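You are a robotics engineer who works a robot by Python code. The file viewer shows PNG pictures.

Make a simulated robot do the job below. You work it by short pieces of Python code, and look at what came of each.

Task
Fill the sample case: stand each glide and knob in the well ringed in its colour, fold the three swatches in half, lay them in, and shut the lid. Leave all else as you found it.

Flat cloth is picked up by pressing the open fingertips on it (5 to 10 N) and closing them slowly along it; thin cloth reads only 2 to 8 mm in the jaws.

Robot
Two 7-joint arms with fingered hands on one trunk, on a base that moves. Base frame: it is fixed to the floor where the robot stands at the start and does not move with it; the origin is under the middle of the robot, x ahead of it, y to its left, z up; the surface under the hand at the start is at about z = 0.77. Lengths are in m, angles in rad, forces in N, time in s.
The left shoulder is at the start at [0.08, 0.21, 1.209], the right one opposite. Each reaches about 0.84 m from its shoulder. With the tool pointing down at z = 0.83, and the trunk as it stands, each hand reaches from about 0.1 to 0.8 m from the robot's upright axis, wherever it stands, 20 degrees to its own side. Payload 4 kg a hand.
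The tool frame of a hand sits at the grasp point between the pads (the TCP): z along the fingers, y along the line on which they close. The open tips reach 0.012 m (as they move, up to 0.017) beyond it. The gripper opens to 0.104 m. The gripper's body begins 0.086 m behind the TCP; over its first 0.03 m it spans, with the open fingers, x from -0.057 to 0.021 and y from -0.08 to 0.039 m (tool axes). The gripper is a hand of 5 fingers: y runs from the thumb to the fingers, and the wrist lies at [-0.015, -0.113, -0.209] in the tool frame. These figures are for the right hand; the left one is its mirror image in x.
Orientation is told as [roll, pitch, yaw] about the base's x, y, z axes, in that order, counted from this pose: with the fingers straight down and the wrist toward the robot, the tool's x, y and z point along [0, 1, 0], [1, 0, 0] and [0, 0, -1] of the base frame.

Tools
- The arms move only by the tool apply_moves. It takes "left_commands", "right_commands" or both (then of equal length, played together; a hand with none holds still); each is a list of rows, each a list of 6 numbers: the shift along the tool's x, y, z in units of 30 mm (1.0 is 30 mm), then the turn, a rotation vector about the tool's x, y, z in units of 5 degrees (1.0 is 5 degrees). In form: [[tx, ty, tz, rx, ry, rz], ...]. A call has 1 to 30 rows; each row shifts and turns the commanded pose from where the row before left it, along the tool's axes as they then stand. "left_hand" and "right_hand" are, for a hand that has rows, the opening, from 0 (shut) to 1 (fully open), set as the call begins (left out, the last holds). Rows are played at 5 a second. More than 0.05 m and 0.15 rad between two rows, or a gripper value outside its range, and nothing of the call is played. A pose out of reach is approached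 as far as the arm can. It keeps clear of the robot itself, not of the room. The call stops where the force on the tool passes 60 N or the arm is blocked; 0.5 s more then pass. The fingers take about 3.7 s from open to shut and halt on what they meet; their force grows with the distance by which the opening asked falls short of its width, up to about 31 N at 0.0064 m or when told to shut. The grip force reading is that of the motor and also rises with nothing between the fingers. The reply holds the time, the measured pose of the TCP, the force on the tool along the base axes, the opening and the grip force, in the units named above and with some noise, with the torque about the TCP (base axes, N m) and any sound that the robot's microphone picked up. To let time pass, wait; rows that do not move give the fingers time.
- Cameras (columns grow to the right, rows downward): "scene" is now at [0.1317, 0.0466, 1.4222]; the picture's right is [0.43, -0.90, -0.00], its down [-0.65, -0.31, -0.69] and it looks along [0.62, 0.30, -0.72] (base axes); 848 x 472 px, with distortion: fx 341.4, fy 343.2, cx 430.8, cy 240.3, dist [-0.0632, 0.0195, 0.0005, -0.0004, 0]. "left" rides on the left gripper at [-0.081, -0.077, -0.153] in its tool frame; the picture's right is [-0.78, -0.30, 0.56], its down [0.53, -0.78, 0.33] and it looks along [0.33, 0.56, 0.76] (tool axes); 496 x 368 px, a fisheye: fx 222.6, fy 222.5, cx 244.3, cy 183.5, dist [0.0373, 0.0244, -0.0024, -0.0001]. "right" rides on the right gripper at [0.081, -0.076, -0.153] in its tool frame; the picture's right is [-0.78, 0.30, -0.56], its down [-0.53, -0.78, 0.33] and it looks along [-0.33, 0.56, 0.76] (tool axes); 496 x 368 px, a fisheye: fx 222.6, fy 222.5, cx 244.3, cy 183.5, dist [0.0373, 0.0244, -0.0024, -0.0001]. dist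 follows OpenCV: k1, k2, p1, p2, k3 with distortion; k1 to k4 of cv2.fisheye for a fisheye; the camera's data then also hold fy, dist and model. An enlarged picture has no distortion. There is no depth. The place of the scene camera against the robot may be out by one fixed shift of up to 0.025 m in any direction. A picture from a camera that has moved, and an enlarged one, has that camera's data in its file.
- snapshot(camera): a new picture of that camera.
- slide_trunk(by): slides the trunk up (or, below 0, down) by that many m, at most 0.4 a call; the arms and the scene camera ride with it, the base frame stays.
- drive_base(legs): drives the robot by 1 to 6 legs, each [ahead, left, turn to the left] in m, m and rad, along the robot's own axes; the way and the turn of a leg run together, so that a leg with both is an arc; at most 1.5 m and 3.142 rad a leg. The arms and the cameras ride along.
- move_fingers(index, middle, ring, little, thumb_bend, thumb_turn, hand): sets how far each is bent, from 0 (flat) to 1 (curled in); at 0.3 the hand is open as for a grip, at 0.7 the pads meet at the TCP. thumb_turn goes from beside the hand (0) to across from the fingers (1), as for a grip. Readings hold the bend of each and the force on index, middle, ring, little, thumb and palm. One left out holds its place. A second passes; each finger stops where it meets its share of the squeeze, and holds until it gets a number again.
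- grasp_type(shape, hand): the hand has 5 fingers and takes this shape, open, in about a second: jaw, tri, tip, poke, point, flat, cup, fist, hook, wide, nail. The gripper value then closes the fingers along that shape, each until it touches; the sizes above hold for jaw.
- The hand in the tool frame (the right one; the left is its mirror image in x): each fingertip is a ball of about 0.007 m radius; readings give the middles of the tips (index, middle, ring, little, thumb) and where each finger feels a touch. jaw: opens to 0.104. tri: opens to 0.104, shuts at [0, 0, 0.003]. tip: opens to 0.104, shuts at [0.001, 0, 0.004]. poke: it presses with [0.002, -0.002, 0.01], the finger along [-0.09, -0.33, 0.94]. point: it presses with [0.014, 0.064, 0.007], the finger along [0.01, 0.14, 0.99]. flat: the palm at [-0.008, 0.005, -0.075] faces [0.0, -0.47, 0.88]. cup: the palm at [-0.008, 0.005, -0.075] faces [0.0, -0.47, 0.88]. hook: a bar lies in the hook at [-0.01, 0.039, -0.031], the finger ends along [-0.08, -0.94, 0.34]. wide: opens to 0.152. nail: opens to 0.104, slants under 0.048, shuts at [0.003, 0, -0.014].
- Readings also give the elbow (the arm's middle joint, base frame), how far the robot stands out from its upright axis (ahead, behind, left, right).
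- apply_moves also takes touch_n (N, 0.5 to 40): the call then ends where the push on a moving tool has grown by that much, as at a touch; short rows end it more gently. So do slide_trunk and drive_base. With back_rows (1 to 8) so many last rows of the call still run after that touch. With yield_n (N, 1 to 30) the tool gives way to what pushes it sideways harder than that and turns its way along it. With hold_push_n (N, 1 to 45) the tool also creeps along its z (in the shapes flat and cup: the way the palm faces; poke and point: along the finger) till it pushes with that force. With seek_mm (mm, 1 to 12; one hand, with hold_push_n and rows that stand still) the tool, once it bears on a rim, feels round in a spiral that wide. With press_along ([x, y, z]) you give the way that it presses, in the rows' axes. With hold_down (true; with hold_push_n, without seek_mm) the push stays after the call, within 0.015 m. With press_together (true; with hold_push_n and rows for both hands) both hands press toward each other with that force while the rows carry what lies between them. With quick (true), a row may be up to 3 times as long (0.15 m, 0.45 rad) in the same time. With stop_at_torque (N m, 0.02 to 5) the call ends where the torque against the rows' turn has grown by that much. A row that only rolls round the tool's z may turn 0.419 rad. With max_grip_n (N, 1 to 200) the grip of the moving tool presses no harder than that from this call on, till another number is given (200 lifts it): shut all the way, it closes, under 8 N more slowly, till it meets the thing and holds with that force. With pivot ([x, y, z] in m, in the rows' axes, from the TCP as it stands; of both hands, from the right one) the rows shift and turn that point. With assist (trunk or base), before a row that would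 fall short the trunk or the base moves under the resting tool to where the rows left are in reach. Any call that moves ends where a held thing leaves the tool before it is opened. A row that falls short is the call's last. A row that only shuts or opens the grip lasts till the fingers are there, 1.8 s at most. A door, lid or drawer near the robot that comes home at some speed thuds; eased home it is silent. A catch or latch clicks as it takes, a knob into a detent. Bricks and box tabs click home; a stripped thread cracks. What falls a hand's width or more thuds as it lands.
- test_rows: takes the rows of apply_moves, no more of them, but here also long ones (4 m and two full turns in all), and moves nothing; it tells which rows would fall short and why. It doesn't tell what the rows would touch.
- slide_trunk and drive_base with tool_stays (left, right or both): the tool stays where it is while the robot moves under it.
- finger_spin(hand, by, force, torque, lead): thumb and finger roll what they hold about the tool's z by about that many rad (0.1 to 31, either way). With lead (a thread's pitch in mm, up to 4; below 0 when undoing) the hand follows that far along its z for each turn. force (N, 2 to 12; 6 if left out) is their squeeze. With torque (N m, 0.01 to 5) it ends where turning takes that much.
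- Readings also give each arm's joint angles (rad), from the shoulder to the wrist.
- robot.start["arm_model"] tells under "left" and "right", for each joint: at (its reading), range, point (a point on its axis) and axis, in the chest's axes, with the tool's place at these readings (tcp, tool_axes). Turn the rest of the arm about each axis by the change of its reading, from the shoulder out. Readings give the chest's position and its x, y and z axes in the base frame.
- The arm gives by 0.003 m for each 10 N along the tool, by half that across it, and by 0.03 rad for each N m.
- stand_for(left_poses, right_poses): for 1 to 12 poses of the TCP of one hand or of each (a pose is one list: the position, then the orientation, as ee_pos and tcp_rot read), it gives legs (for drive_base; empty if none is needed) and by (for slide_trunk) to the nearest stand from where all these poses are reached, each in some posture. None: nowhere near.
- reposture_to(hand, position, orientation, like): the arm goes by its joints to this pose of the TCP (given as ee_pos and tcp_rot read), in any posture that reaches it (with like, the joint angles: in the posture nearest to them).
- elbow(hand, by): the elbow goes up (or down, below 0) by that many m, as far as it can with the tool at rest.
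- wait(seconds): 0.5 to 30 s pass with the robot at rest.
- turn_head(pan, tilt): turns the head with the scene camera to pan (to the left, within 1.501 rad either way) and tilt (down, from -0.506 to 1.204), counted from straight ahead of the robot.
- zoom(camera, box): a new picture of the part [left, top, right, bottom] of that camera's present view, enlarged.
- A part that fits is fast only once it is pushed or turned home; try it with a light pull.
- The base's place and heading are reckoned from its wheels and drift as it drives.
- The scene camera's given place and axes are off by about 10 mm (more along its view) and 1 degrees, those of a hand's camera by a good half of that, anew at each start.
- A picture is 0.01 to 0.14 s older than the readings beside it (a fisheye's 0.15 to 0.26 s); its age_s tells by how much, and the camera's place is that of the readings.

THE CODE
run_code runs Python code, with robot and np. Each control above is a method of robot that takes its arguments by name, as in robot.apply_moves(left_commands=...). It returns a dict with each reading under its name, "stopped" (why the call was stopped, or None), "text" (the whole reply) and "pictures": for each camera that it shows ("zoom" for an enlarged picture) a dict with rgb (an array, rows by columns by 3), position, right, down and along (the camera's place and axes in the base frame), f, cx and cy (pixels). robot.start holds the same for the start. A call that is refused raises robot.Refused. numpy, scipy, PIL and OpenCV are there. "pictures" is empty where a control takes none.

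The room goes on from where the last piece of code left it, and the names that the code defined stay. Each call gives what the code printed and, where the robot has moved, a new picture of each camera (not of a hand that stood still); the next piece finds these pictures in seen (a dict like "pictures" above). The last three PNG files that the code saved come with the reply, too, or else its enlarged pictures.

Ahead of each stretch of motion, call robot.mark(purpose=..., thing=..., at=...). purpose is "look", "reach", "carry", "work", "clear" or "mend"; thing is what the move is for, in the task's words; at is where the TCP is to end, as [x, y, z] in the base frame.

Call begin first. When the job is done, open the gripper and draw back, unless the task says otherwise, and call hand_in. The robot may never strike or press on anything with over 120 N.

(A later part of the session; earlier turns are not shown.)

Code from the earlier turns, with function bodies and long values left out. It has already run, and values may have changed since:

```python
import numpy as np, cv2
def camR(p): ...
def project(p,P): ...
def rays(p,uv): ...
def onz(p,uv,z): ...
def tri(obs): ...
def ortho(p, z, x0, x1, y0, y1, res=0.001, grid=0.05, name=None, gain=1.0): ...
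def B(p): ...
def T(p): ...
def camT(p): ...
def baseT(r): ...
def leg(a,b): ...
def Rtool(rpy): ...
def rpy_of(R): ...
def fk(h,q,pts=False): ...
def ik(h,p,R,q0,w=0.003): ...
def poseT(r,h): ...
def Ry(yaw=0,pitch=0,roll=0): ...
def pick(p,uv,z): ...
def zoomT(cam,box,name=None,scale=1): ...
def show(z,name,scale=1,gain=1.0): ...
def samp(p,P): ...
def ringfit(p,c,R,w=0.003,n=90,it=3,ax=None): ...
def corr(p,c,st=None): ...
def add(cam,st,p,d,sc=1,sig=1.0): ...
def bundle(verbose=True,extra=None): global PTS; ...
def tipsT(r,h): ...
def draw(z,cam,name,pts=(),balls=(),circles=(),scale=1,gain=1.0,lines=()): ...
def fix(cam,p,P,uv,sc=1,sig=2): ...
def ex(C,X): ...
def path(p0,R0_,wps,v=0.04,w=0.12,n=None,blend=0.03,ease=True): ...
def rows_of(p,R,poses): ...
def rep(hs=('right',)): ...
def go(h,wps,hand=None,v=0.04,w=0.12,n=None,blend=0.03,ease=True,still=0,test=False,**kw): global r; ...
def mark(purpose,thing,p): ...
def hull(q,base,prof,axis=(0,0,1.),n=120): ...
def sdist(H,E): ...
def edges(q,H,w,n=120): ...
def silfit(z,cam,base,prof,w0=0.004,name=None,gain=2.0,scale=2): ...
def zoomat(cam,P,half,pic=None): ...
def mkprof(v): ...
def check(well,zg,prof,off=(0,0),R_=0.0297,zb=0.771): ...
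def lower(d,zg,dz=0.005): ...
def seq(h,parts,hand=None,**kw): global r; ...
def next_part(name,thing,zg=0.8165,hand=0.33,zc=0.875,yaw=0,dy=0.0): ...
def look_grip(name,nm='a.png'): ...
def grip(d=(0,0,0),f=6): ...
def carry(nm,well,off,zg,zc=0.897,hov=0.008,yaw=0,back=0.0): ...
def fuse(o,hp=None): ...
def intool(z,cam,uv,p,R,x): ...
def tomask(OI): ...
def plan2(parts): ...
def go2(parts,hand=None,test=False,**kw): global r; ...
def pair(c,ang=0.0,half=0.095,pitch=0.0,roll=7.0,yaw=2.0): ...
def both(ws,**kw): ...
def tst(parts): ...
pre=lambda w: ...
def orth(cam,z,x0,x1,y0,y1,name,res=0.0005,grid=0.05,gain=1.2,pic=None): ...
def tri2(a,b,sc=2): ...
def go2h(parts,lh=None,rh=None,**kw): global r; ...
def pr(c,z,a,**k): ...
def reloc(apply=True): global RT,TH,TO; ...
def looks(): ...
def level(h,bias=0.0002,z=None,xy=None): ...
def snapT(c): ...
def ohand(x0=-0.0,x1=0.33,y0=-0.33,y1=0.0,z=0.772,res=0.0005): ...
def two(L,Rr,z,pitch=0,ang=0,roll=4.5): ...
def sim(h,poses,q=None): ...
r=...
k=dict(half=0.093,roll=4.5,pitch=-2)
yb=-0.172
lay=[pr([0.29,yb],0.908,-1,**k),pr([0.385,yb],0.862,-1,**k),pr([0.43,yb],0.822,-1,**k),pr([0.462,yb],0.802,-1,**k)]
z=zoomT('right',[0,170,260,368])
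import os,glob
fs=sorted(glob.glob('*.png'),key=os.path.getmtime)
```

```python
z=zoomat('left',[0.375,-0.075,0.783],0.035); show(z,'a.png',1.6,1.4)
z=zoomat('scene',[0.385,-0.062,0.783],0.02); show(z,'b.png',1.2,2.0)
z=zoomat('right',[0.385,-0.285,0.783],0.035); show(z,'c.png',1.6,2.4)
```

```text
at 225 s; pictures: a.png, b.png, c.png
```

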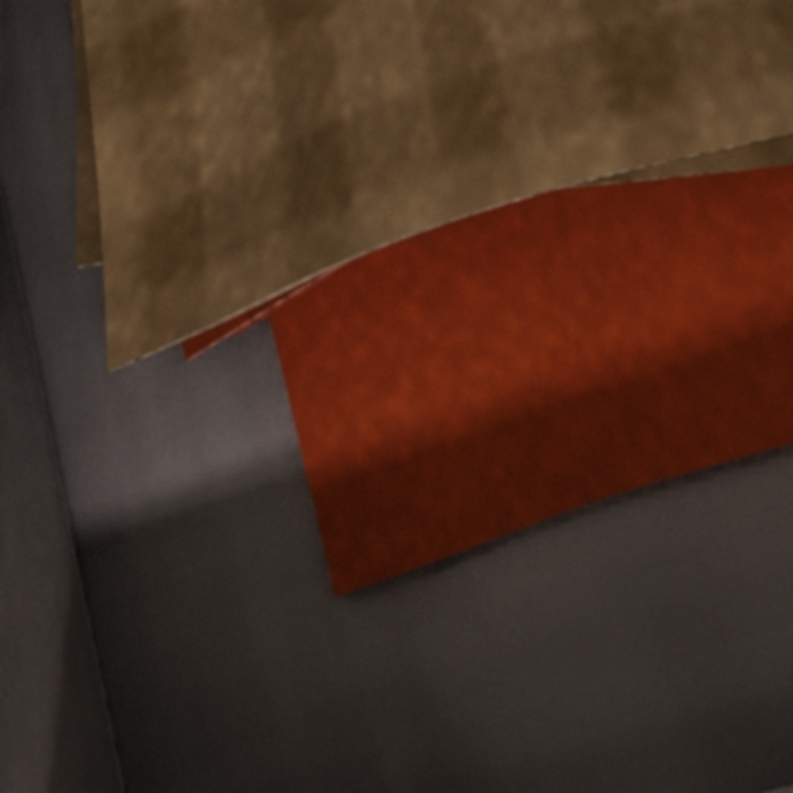

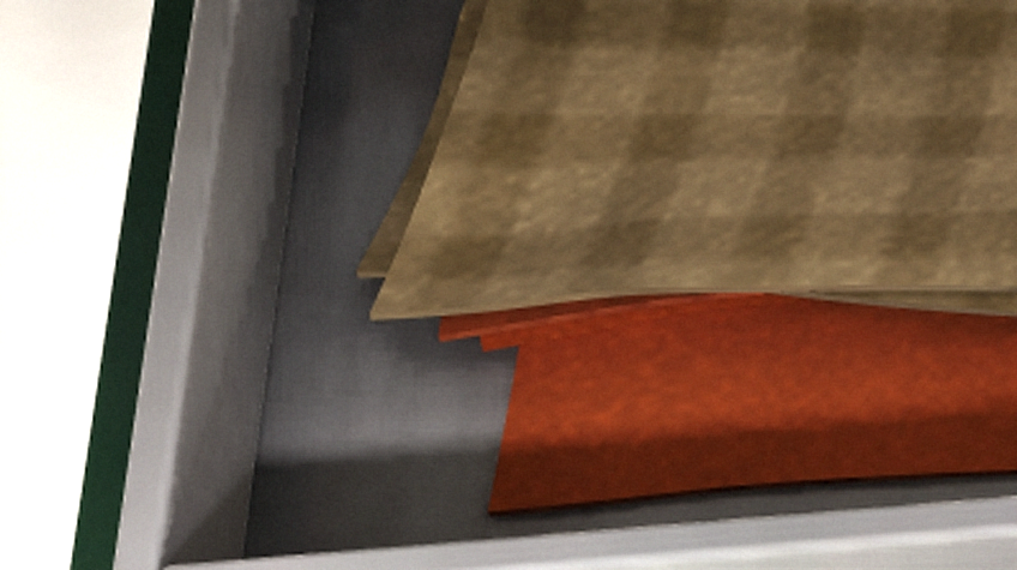

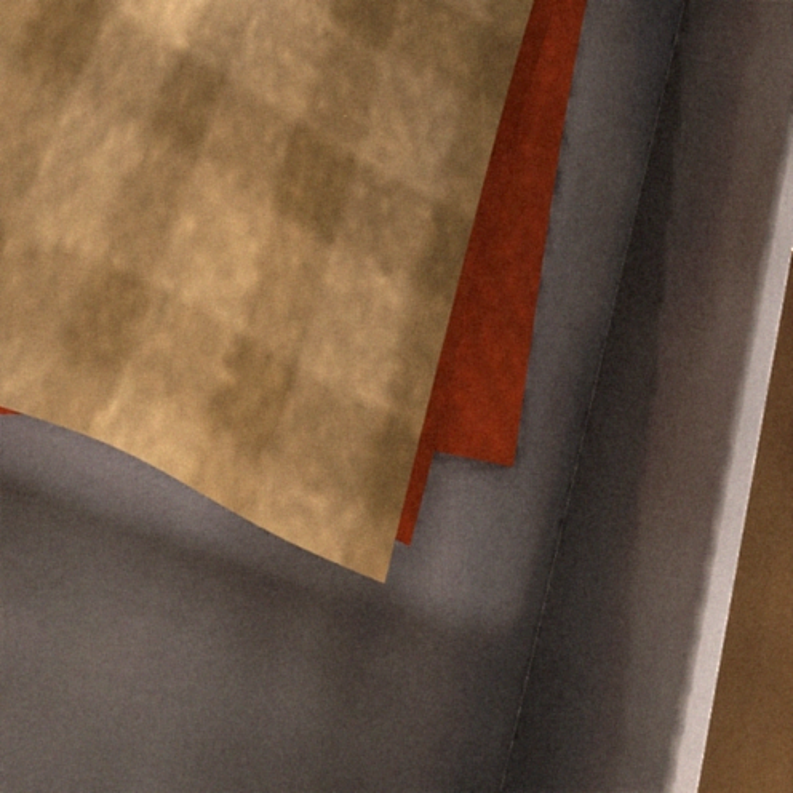

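```python
k=dict(half=0.093,roll=4.5,pitch=-4)
w=pr([0.468,yb],0.858,-1,**k); tst([both([w],n=5)])
mark('mend','orange swatch (uncover its rucked edge)',w['right'][0])
go2h([both([w],n=6)])
ohand(0.31,0.54,-0.33,0.0,z=0.782)
z=zoomat('scene',[0.40,-0.17,0.785],0.10); show(z,'b.png',1.3,1.6)
```

```text
['every row is in reach']
t 227.0 stopped None []
left [ 0.4698 -0.0793  0.8581] [-4.8 -3.8 -2.2] F [ 1.6 -0.9  0. ] w 0.0 g 31.4 [0.0, 0.1, 0.0, 0.0, 0.0, 0.0] q [ 0.48  1.27 -1.82  0.86  1.11 -0.52  0.68]
right [ 0.4662 -0.2646  0.8574] [ 4.5 -3.6 -0.1] F [-0.6 -2.  -1.9] w 0.0 g 30.8 [0.0, 0.0, 0.0, 0.0, 0.1, 0.0] q [-0.46  0.89  0.28  0.65 -0.39 -0.83  0.39]
["left joints allow a turn about the tool's z of: [0.0, -1.222]", "right joints allow a turn about the tool's z of: [0.698, -1.047]"]
at 228 s; pictures: scene, right, left, c.png, b.png
```

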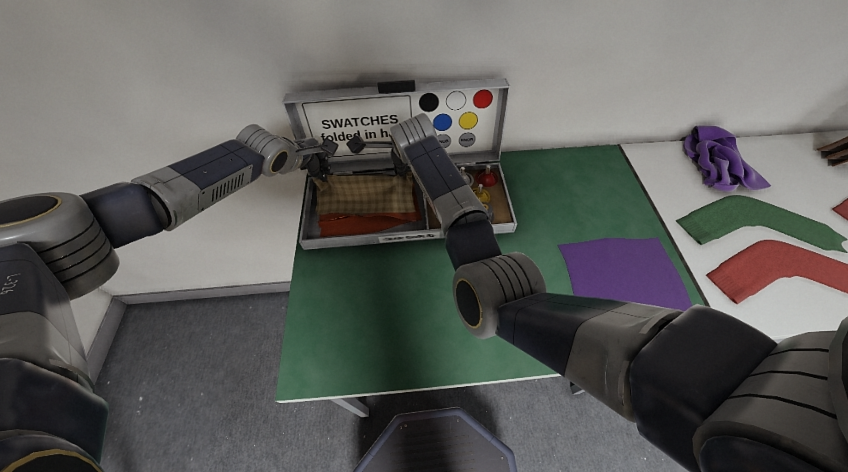

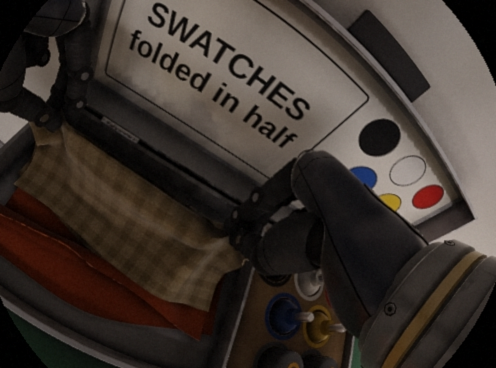

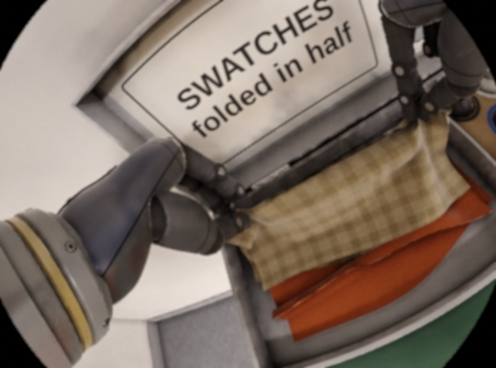

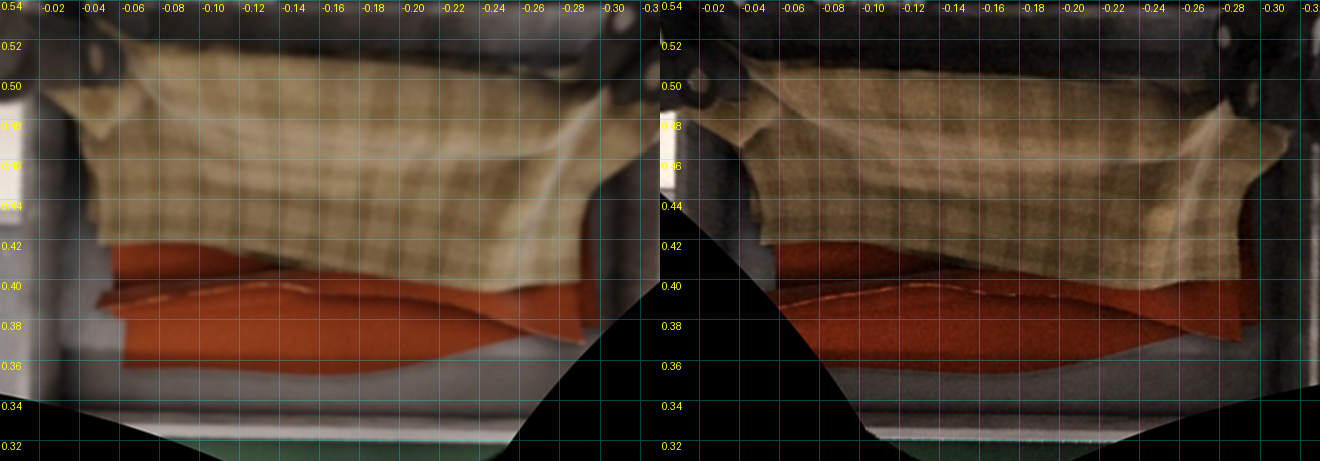

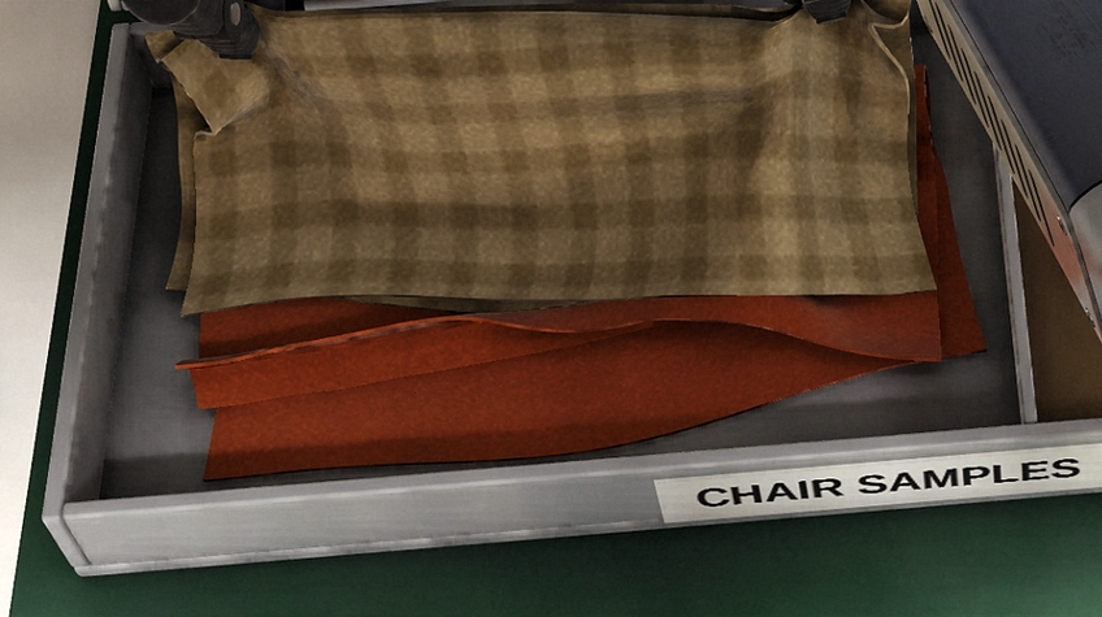

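```python
k=dict(half=0.093,roll=4.5,pitch=-12)
w=pr([0.491,yb],0.812,-1,**k); w0=pr([0.483,yb],0.835,-1,half=0.093,roll=4.5,pitch=-9)
tst([both([w0,w],n=6)])
mark('carry','plaid swatch',w['right'][0])
go2h([both([w0,w],n=6,blend=0.01)])
assert r['stopped'] is None and 'out of reach' not in r['text']
u=pr([0.489,yb],0.85,-1,**k); hv=pr([0.385,yb],0.835,-1,half=0.094,roll=4,pitch=0)
mark('clear','plaid swatch',hv['right'][0])
go2h([3,both([u,pr([0.42,yb],0.85,-1,half=0.094,roll=4,pitch=-4),hv],v=0.02,blend=0.012)],lh=0.22,rh=0.22)
ohand(0.31,0.54,-0.33,0.0,z=0.781)
z=zoomat('scene',[0.42,-0.17,0.785],0.11); show(z,'b.png',1.3,1.6)
show(zoomT('right',[20,100,280,360]),'a.png',2,2.0)
```

```text
['every row is in reach']
t 232.4 stopped None []
left [ 0.4932 -0.0795  0.8111] [ -3.9 -12.3  -2.2] F [ 0.2 -0.8 -0.6] w 0.0 g 31.4 [0.0, 0.1, 0.0, 0.0, 0.0, 0.0] q [ 0.4   1.12 -1.79  0.67  0.78 -0.3   0.87]
right [ 0.4896 -0.2658  0.811 ] [  4.3 -12.2   0.1] F [ 0.3  1.2 -2.4] w 0.0 g 30.3 [0.0, 0.1, 0.0, 0.1, 0.0, 0.1] q [-0.42  0.89  0.22  0.42 -0.58 -0.49  0.62]
["left joints allow a turn about the tool's z of: [0.0, -1.047]", "right joints allow a turn about the tool's z of: [0.349, 0.0]"]
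t 236.7 stopped None []
left [ 0.3859 -0.0771  0.8358] [-3.9 -0.1 -1.8] F [ 0.7 -0.5 -0.8] w 0.0246 g 0.0 [0.0, 0.0, 0.0, 0.0, 0.0, 0.1] q [ 0.69  1.22 -1.88  1.21  0.82 -0.65  0.95]
right [ 0.3832 -0.2666  0.8366] [ 4.1  0.  -0.1] F [ 0.  -0.5 -0.5] w 0.0243 g 0.2 [0.0, 0.1, 0.0, 0.1, 0.0, 0.0] q [-0.56  0.63  0.27  1.04 -0.33 -1.02  0.4 ]
["left joints allow a turn about the tool's z of: [0.175, -1.745]", "right joints allow a turn about the tool's z of: [1.222, -1.571]"]
at 237 s; pictures: scene, right, left, c.png, b.png, a.png
```

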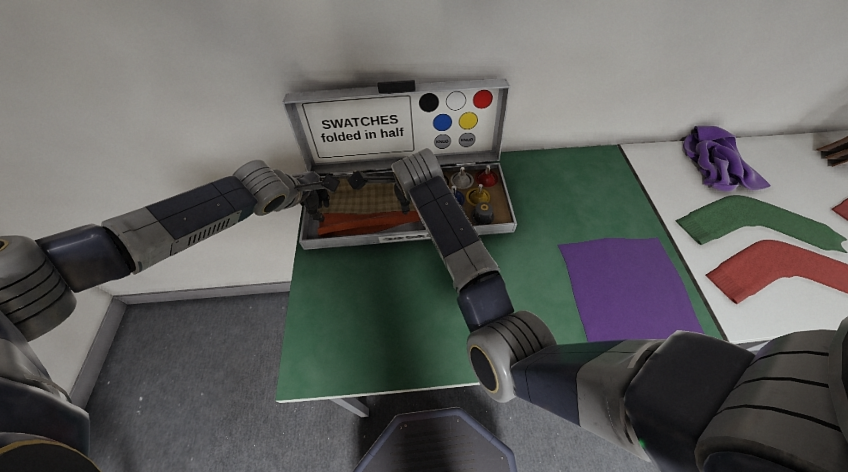

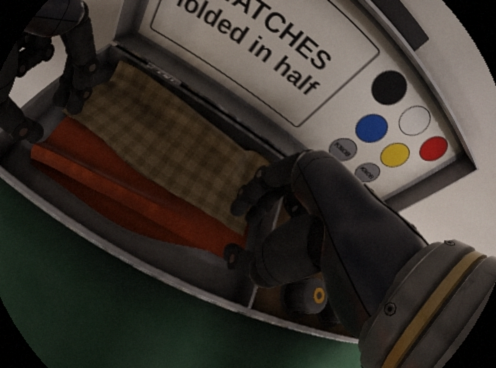

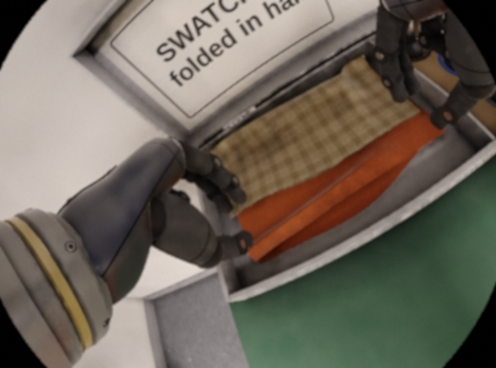

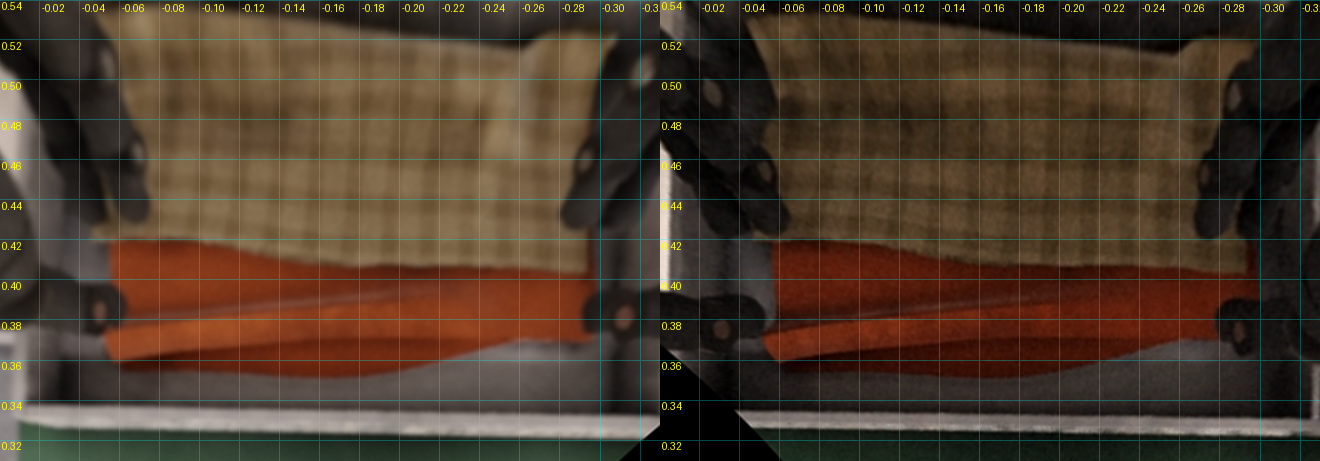

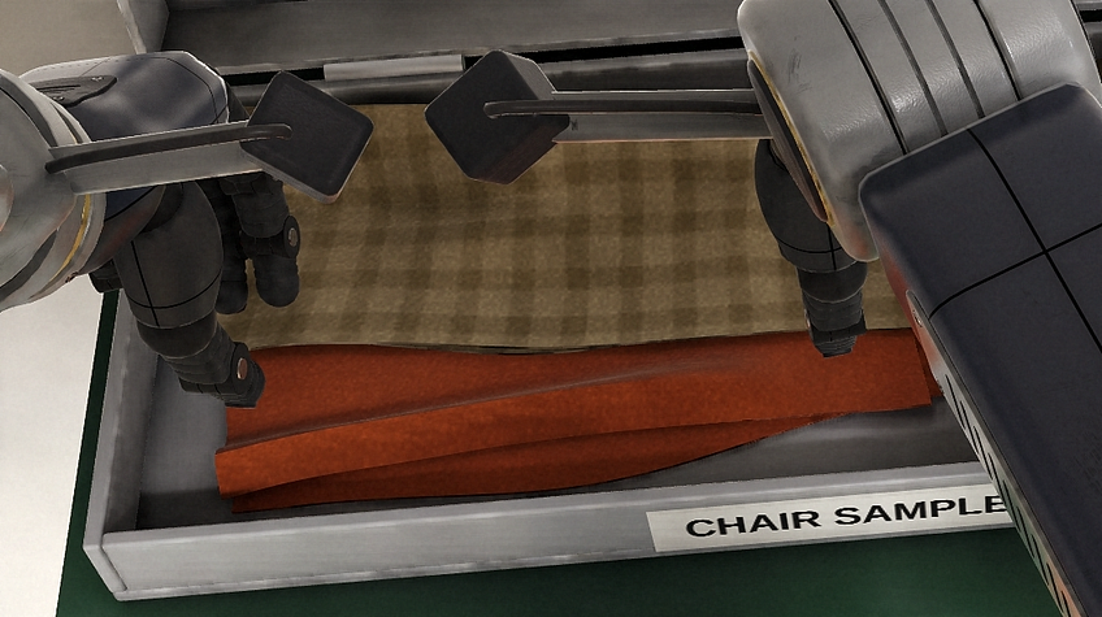

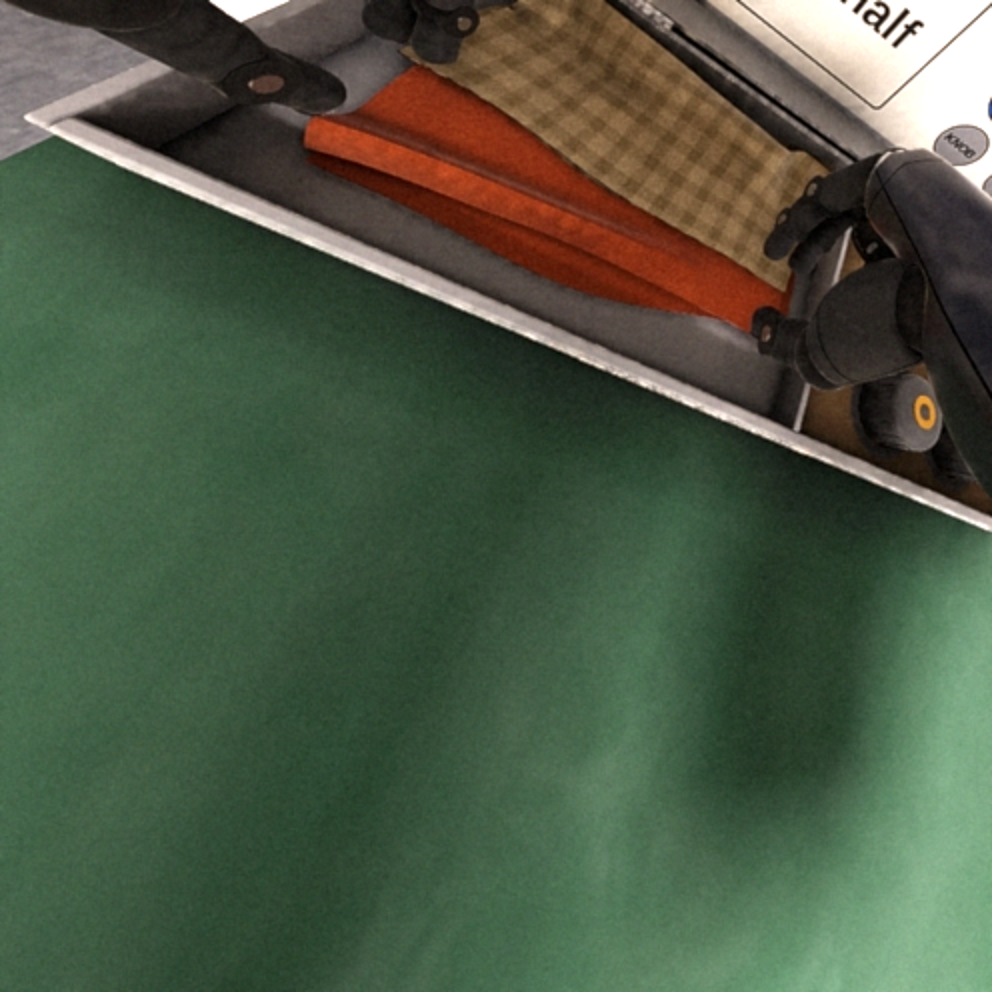

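```python
za=zoomT('right',[90,40,290,220]); show(za,'a.png',2,2.4)
zb=zoomT('left',[195,30,405,230]); show(zb,'b.png',2,1.4)
z=zoomat('scene',[0.49,-0.17,0.795],0.09); show(z,'c.png',1.3,1.8)
```

```text
at 237 s; pictures: a.png, b.png, c.png
```

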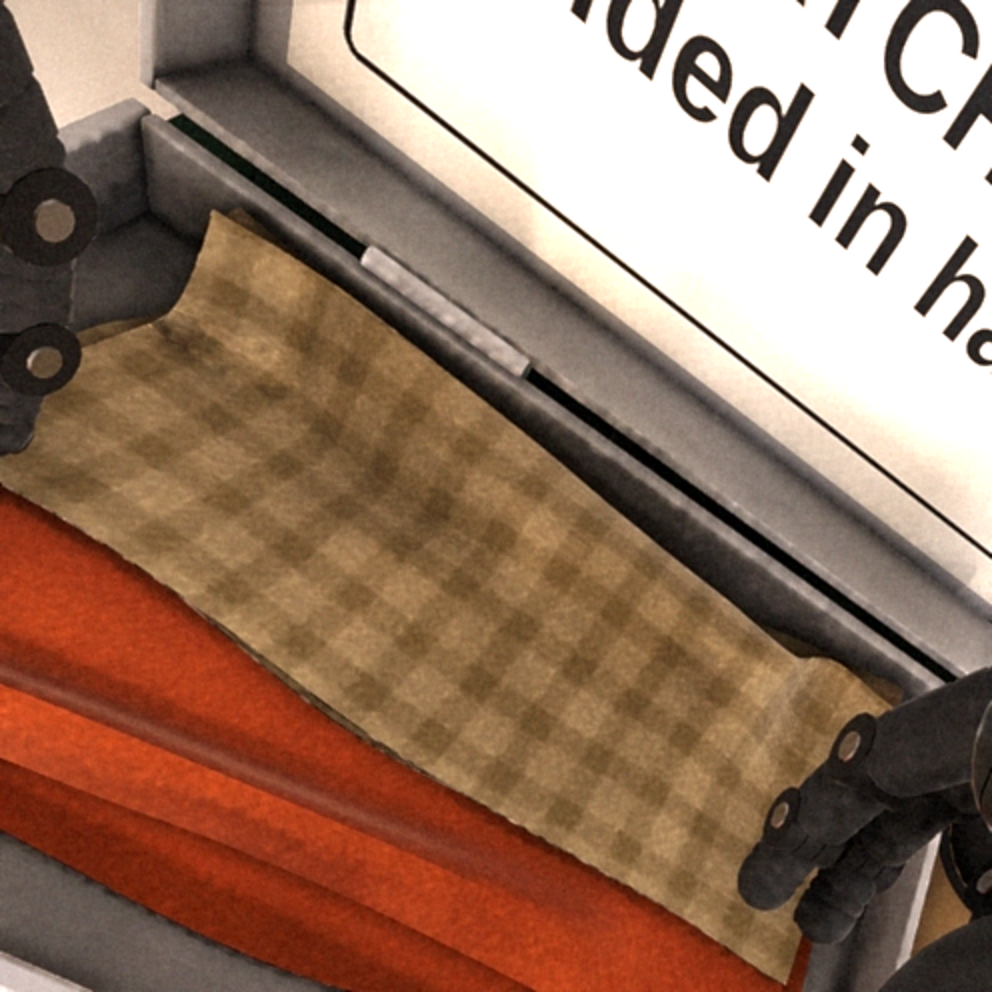

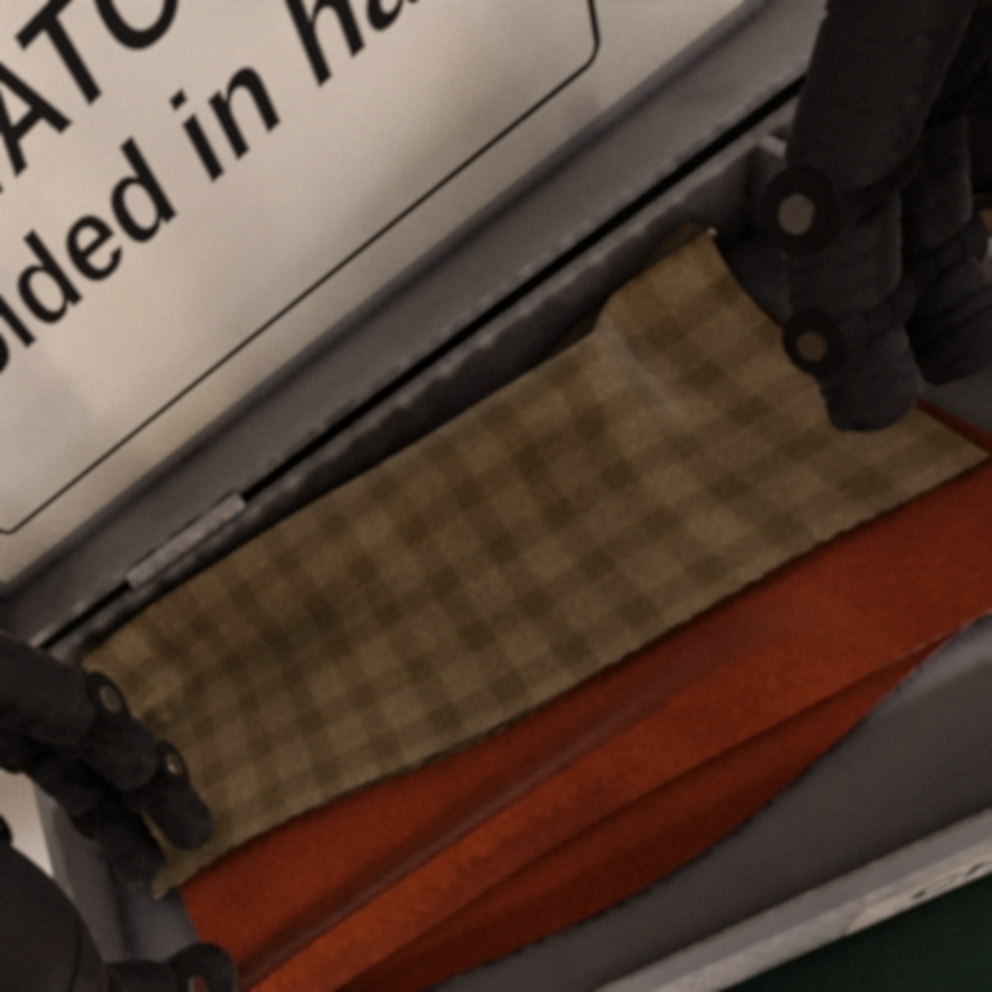

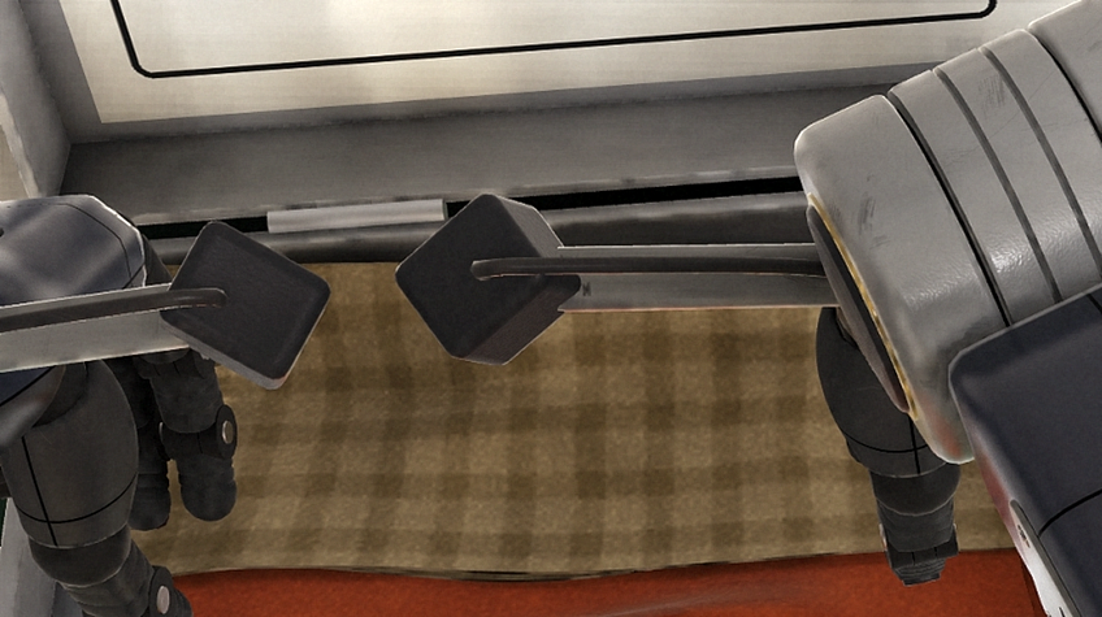

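```python
cU=np.array([0.1462,-0.737]); aU=-2.7
b0=baseT(r); st=np.array([-0.26,-0.69,0.0]); dxy=st[:2]-b0[:2]
pl,Rl_=poseT(r,'left'); prr,Rr_=poseT(r,'right')
hv=pr(cU-dxy,0.85,aU,pitch=-1.2); mid=pr([0.30,-0.21],0.862,-1.5,pitch=-1)
parts=[both([mid,hv],v=0.032)]; tst(parts)
mark('reach','purple swatch',pr(cU,0.783,aU)['right'][0])
go2h(parts,lh=0.46,rh=0.46)
assert r['stopped'] is None and 'out of reach' not in r['text']
print(fk('right',np.array(r['right_joint angles']),True)[2][3],fk('left',np.array(r['left_joint angles']),True)[2][3])
z=zoomat('scene',[0.42,-0.17,0.785],0.11); show(z,'a.png',1.2,1.5)
r=robot.drive_base(legs=[leg(baseT(r),st)]); rep(('left','right')); print(baseT(r))
orth('scene',0.771,-0.03,0.33,-0.92,-0.55,'b.png',res=0.0005,grid=0.02,gain=1.3)
ohand(-0.03,0.33,-0.92,-0.55,z=0.771)
```

```text
['every row is in reach']
t 240.1 stopped None []
left [ 0.1804 -0.2284  0.8517] [-3.9 -1.  -3.8] F [ 0.9 -0.3 -0.4] w 0.0477 g 0.1 [0.0, 0.0, 0.0, 0.0, 0.0, 0.0] q [ 0.66  0.94 -2.    1.89  0.17 -1.27  1.52]
right [ 0.1726 -0.4169  0.8498] [ 3.6 -1.3 -1.7] F [-1.3 -0.5 -1.4] w 0.0479 g 0.1 [0.1, 0.1, 0.0, 0.0, 0.0, 0.1] q [-0.58 -0.22  0.33  2.02 -0.09 -1.15  0.35]
["left joints allow a turn about the tool's z of: [6.283, -1.047]", "right joints allow a turn about the tool's z of: [3.665, -1.745]"]
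[ 0.0033 -0.2509 -0.2883] [ 0.2609  0.3776 -0.1684]
t 242.8 stopped None []
left [ 0.149  -0.6436  0.8514] [-3.6 -1.  -4. ] F [ 1.1 -0.9  0. ] w 0.0477 g 0.1 [0.0, 0.0, 0.0, 0.1, 0.0, 0.1] q [ 0.66  0.94 -2.    1.89  0.17 -1.28  1.52]
right [ 0.1402 -0.8314  0.8503] [ 3.4 -1.2 -1.8] F [ 0.1 -1.5 -1.5] w 0.0479 g 0.1 [0.0, 0.0, 0.0, 0.1, 0.0, 0.0] q [-0.58 -0.22  0.32  2.02 -0.09 -1.16  0.35]
[-0.2601 -0.6867  0.002 ]
at 243 s; pictures: scene, right, left, a.png, b.png, c.png
```

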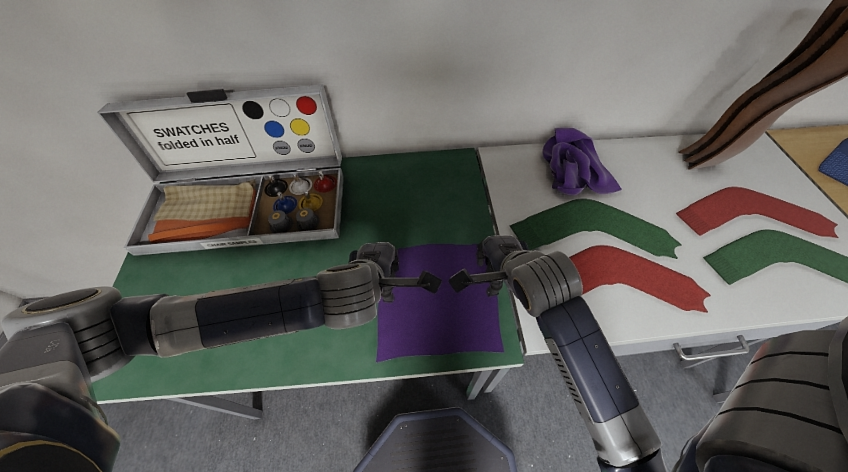

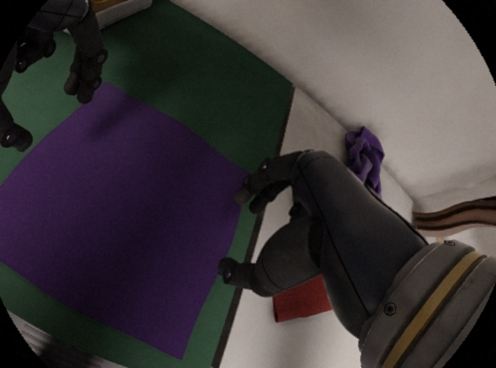

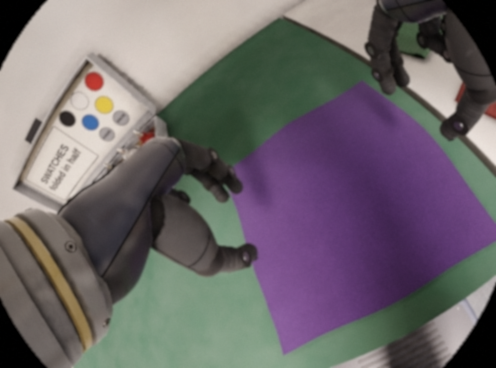

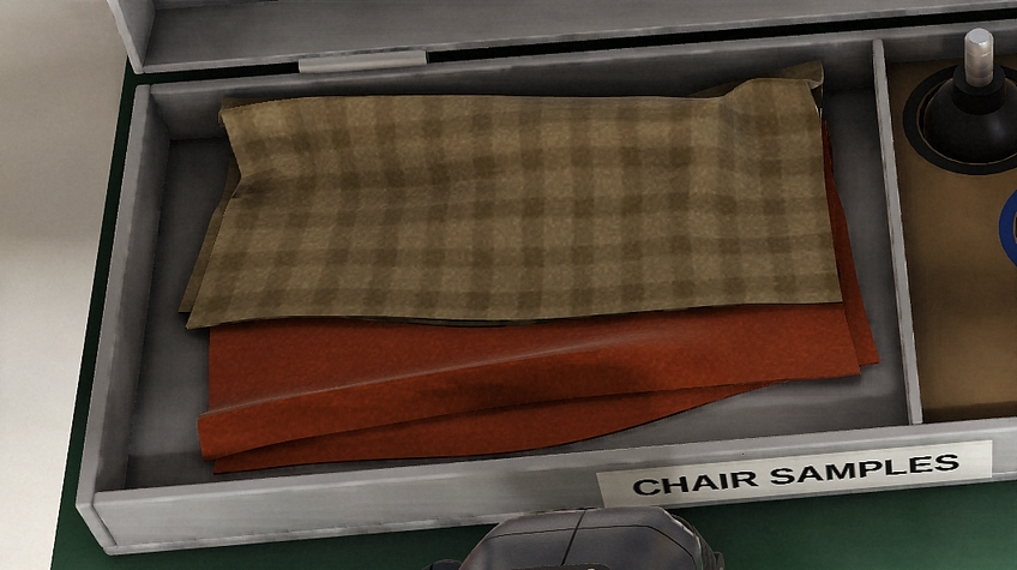

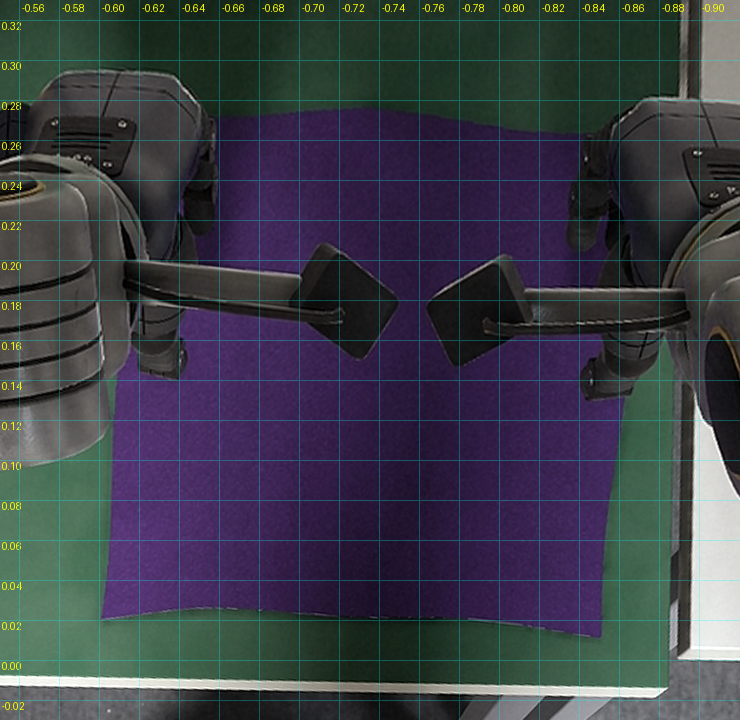

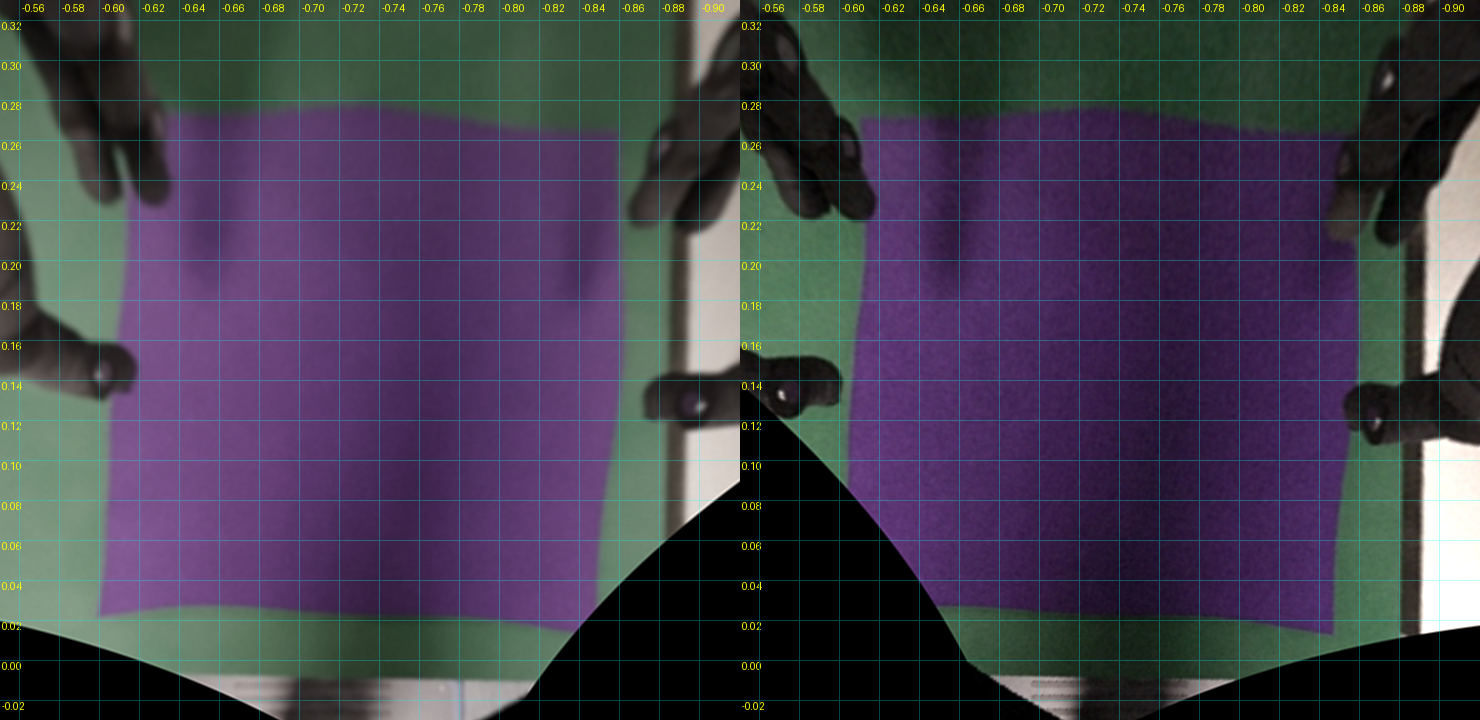

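```python
import inspect
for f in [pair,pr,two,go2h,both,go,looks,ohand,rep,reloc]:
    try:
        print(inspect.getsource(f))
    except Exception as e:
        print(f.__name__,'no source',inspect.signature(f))
print(cU,aU)
rep(['left','right'])
looks()
```

```text
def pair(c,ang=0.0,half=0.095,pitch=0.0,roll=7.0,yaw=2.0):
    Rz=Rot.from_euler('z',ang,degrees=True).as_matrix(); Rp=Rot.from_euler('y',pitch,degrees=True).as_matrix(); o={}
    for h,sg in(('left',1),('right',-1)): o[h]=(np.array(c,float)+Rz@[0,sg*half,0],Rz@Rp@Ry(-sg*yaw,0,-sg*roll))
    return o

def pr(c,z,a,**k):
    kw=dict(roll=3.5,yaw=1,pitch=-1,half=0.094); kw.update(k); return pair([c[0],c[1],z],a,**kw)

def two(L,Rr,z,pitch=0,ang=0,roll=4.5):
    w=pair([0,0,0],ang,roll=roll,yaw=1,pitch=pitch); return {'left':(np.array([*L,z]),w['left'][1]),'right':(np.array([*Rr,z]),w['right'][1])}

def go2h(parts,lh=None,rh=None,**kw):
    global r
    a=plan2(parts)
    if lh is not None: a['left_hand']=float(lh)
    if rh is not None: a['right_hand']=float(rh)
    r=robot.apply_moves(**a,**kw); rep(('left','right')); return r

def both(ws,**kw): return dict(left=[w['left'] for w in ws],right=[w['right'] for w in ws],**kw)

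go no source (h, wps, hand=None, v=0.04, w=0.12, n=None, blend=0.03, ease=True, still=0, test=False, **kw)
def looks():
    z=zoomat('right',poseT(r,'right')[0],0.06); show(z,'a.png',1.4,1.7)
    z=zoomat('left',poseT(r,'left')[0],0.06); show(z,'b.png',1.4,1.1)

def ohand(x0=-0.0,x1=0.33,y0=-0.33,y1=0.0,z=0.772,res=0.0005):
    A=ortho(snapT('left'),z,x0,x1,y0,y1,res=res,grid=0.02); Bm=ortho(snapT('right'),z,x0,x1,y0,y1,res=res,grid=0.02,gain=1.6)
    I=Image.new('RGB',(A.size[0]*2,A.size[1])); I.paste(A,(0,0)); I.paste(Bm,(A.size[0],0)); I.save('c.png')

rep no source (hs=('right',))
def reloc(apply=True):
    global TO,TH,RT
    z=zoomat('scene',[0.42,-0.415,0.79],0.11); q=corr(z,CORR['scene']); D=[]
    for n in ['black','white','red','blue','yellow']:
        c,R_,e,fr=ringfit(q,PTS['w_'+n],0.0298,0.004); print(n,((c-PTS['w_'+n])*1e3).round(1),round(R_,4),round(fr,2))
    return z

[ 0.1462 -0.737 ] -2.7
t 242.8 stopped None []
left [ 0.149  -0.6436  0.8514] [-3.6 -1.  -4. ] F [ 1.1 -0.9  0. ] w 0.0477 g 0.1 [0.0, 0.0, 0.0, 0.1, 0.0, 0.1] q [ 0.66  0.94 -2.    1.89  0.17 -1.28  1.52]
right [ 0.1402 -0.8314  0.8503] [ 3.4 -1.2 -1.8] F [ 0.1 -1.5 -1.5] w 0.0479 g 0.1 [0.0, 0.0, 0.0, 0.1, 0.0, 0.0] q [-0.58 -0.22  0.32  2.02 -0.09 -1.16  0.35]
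at 243 s; pictures: a.png, b.png
```

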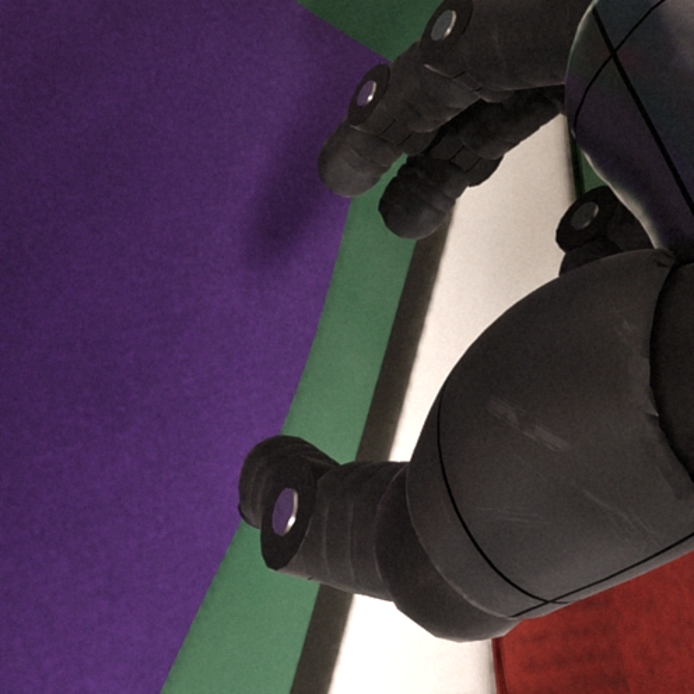

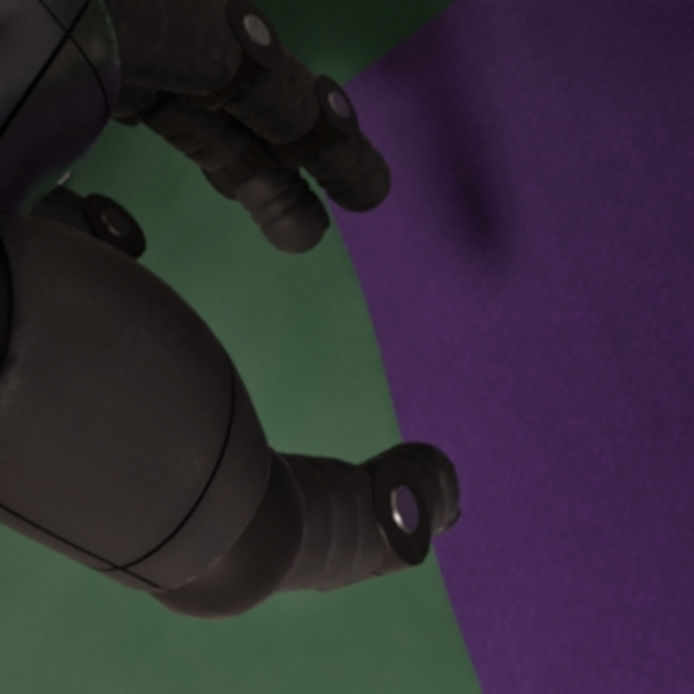

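```python
ohand(-0.02,0.31,-0.90,-0.57,0.772)
orth('scene',0.772,-0.02,0.60,-0.92,0.02,'a.png',0.001,0.05,1.3)
print(pr([0.1445,-0.735],0.7855,-2.7,pitch=-1.2))
print(tipsT(r,'left'),tipsT(r,'right'))
```

```text
{'left': (array([ 0.1489, -0.6411,  0.7855]), array([[ 0.0657,  0.9977,  0.0169],
       [ 0.996 , -0.0645, -0.0619],
       [-0.0607,  0.0209, -0.9979]])), 'right': (array([ 0.1401, -0.8289,  0.7855]), array([[ 0.0283,  0.9993,  0.0227],
       [ 0.9978, -0.0297,  0.06  ],
       [ 0.0607,  0.0209, -0.9979]]))}
[[ 0.1794 -0.654   0.8479]
 [ 0.1799 -0.6374  0.847 ]
 [ 0.1434 -0.6139  0.9054]
 [ 0.1417 -0.603   0.9113]
 [ 0.1174 -0.6423  0.8475]] [[ 0.1713 -0.8224  0.8477]
 [ 0.1719 -0.8403  0.8468]
 [ 0.1316 -0.8588  0.9048]
 [ 0.1297 -0.8706  0.909 ]
 [ 0.1083 -0.8299  0.8465]]
at 243 s; pictures: c.png, a.png
```

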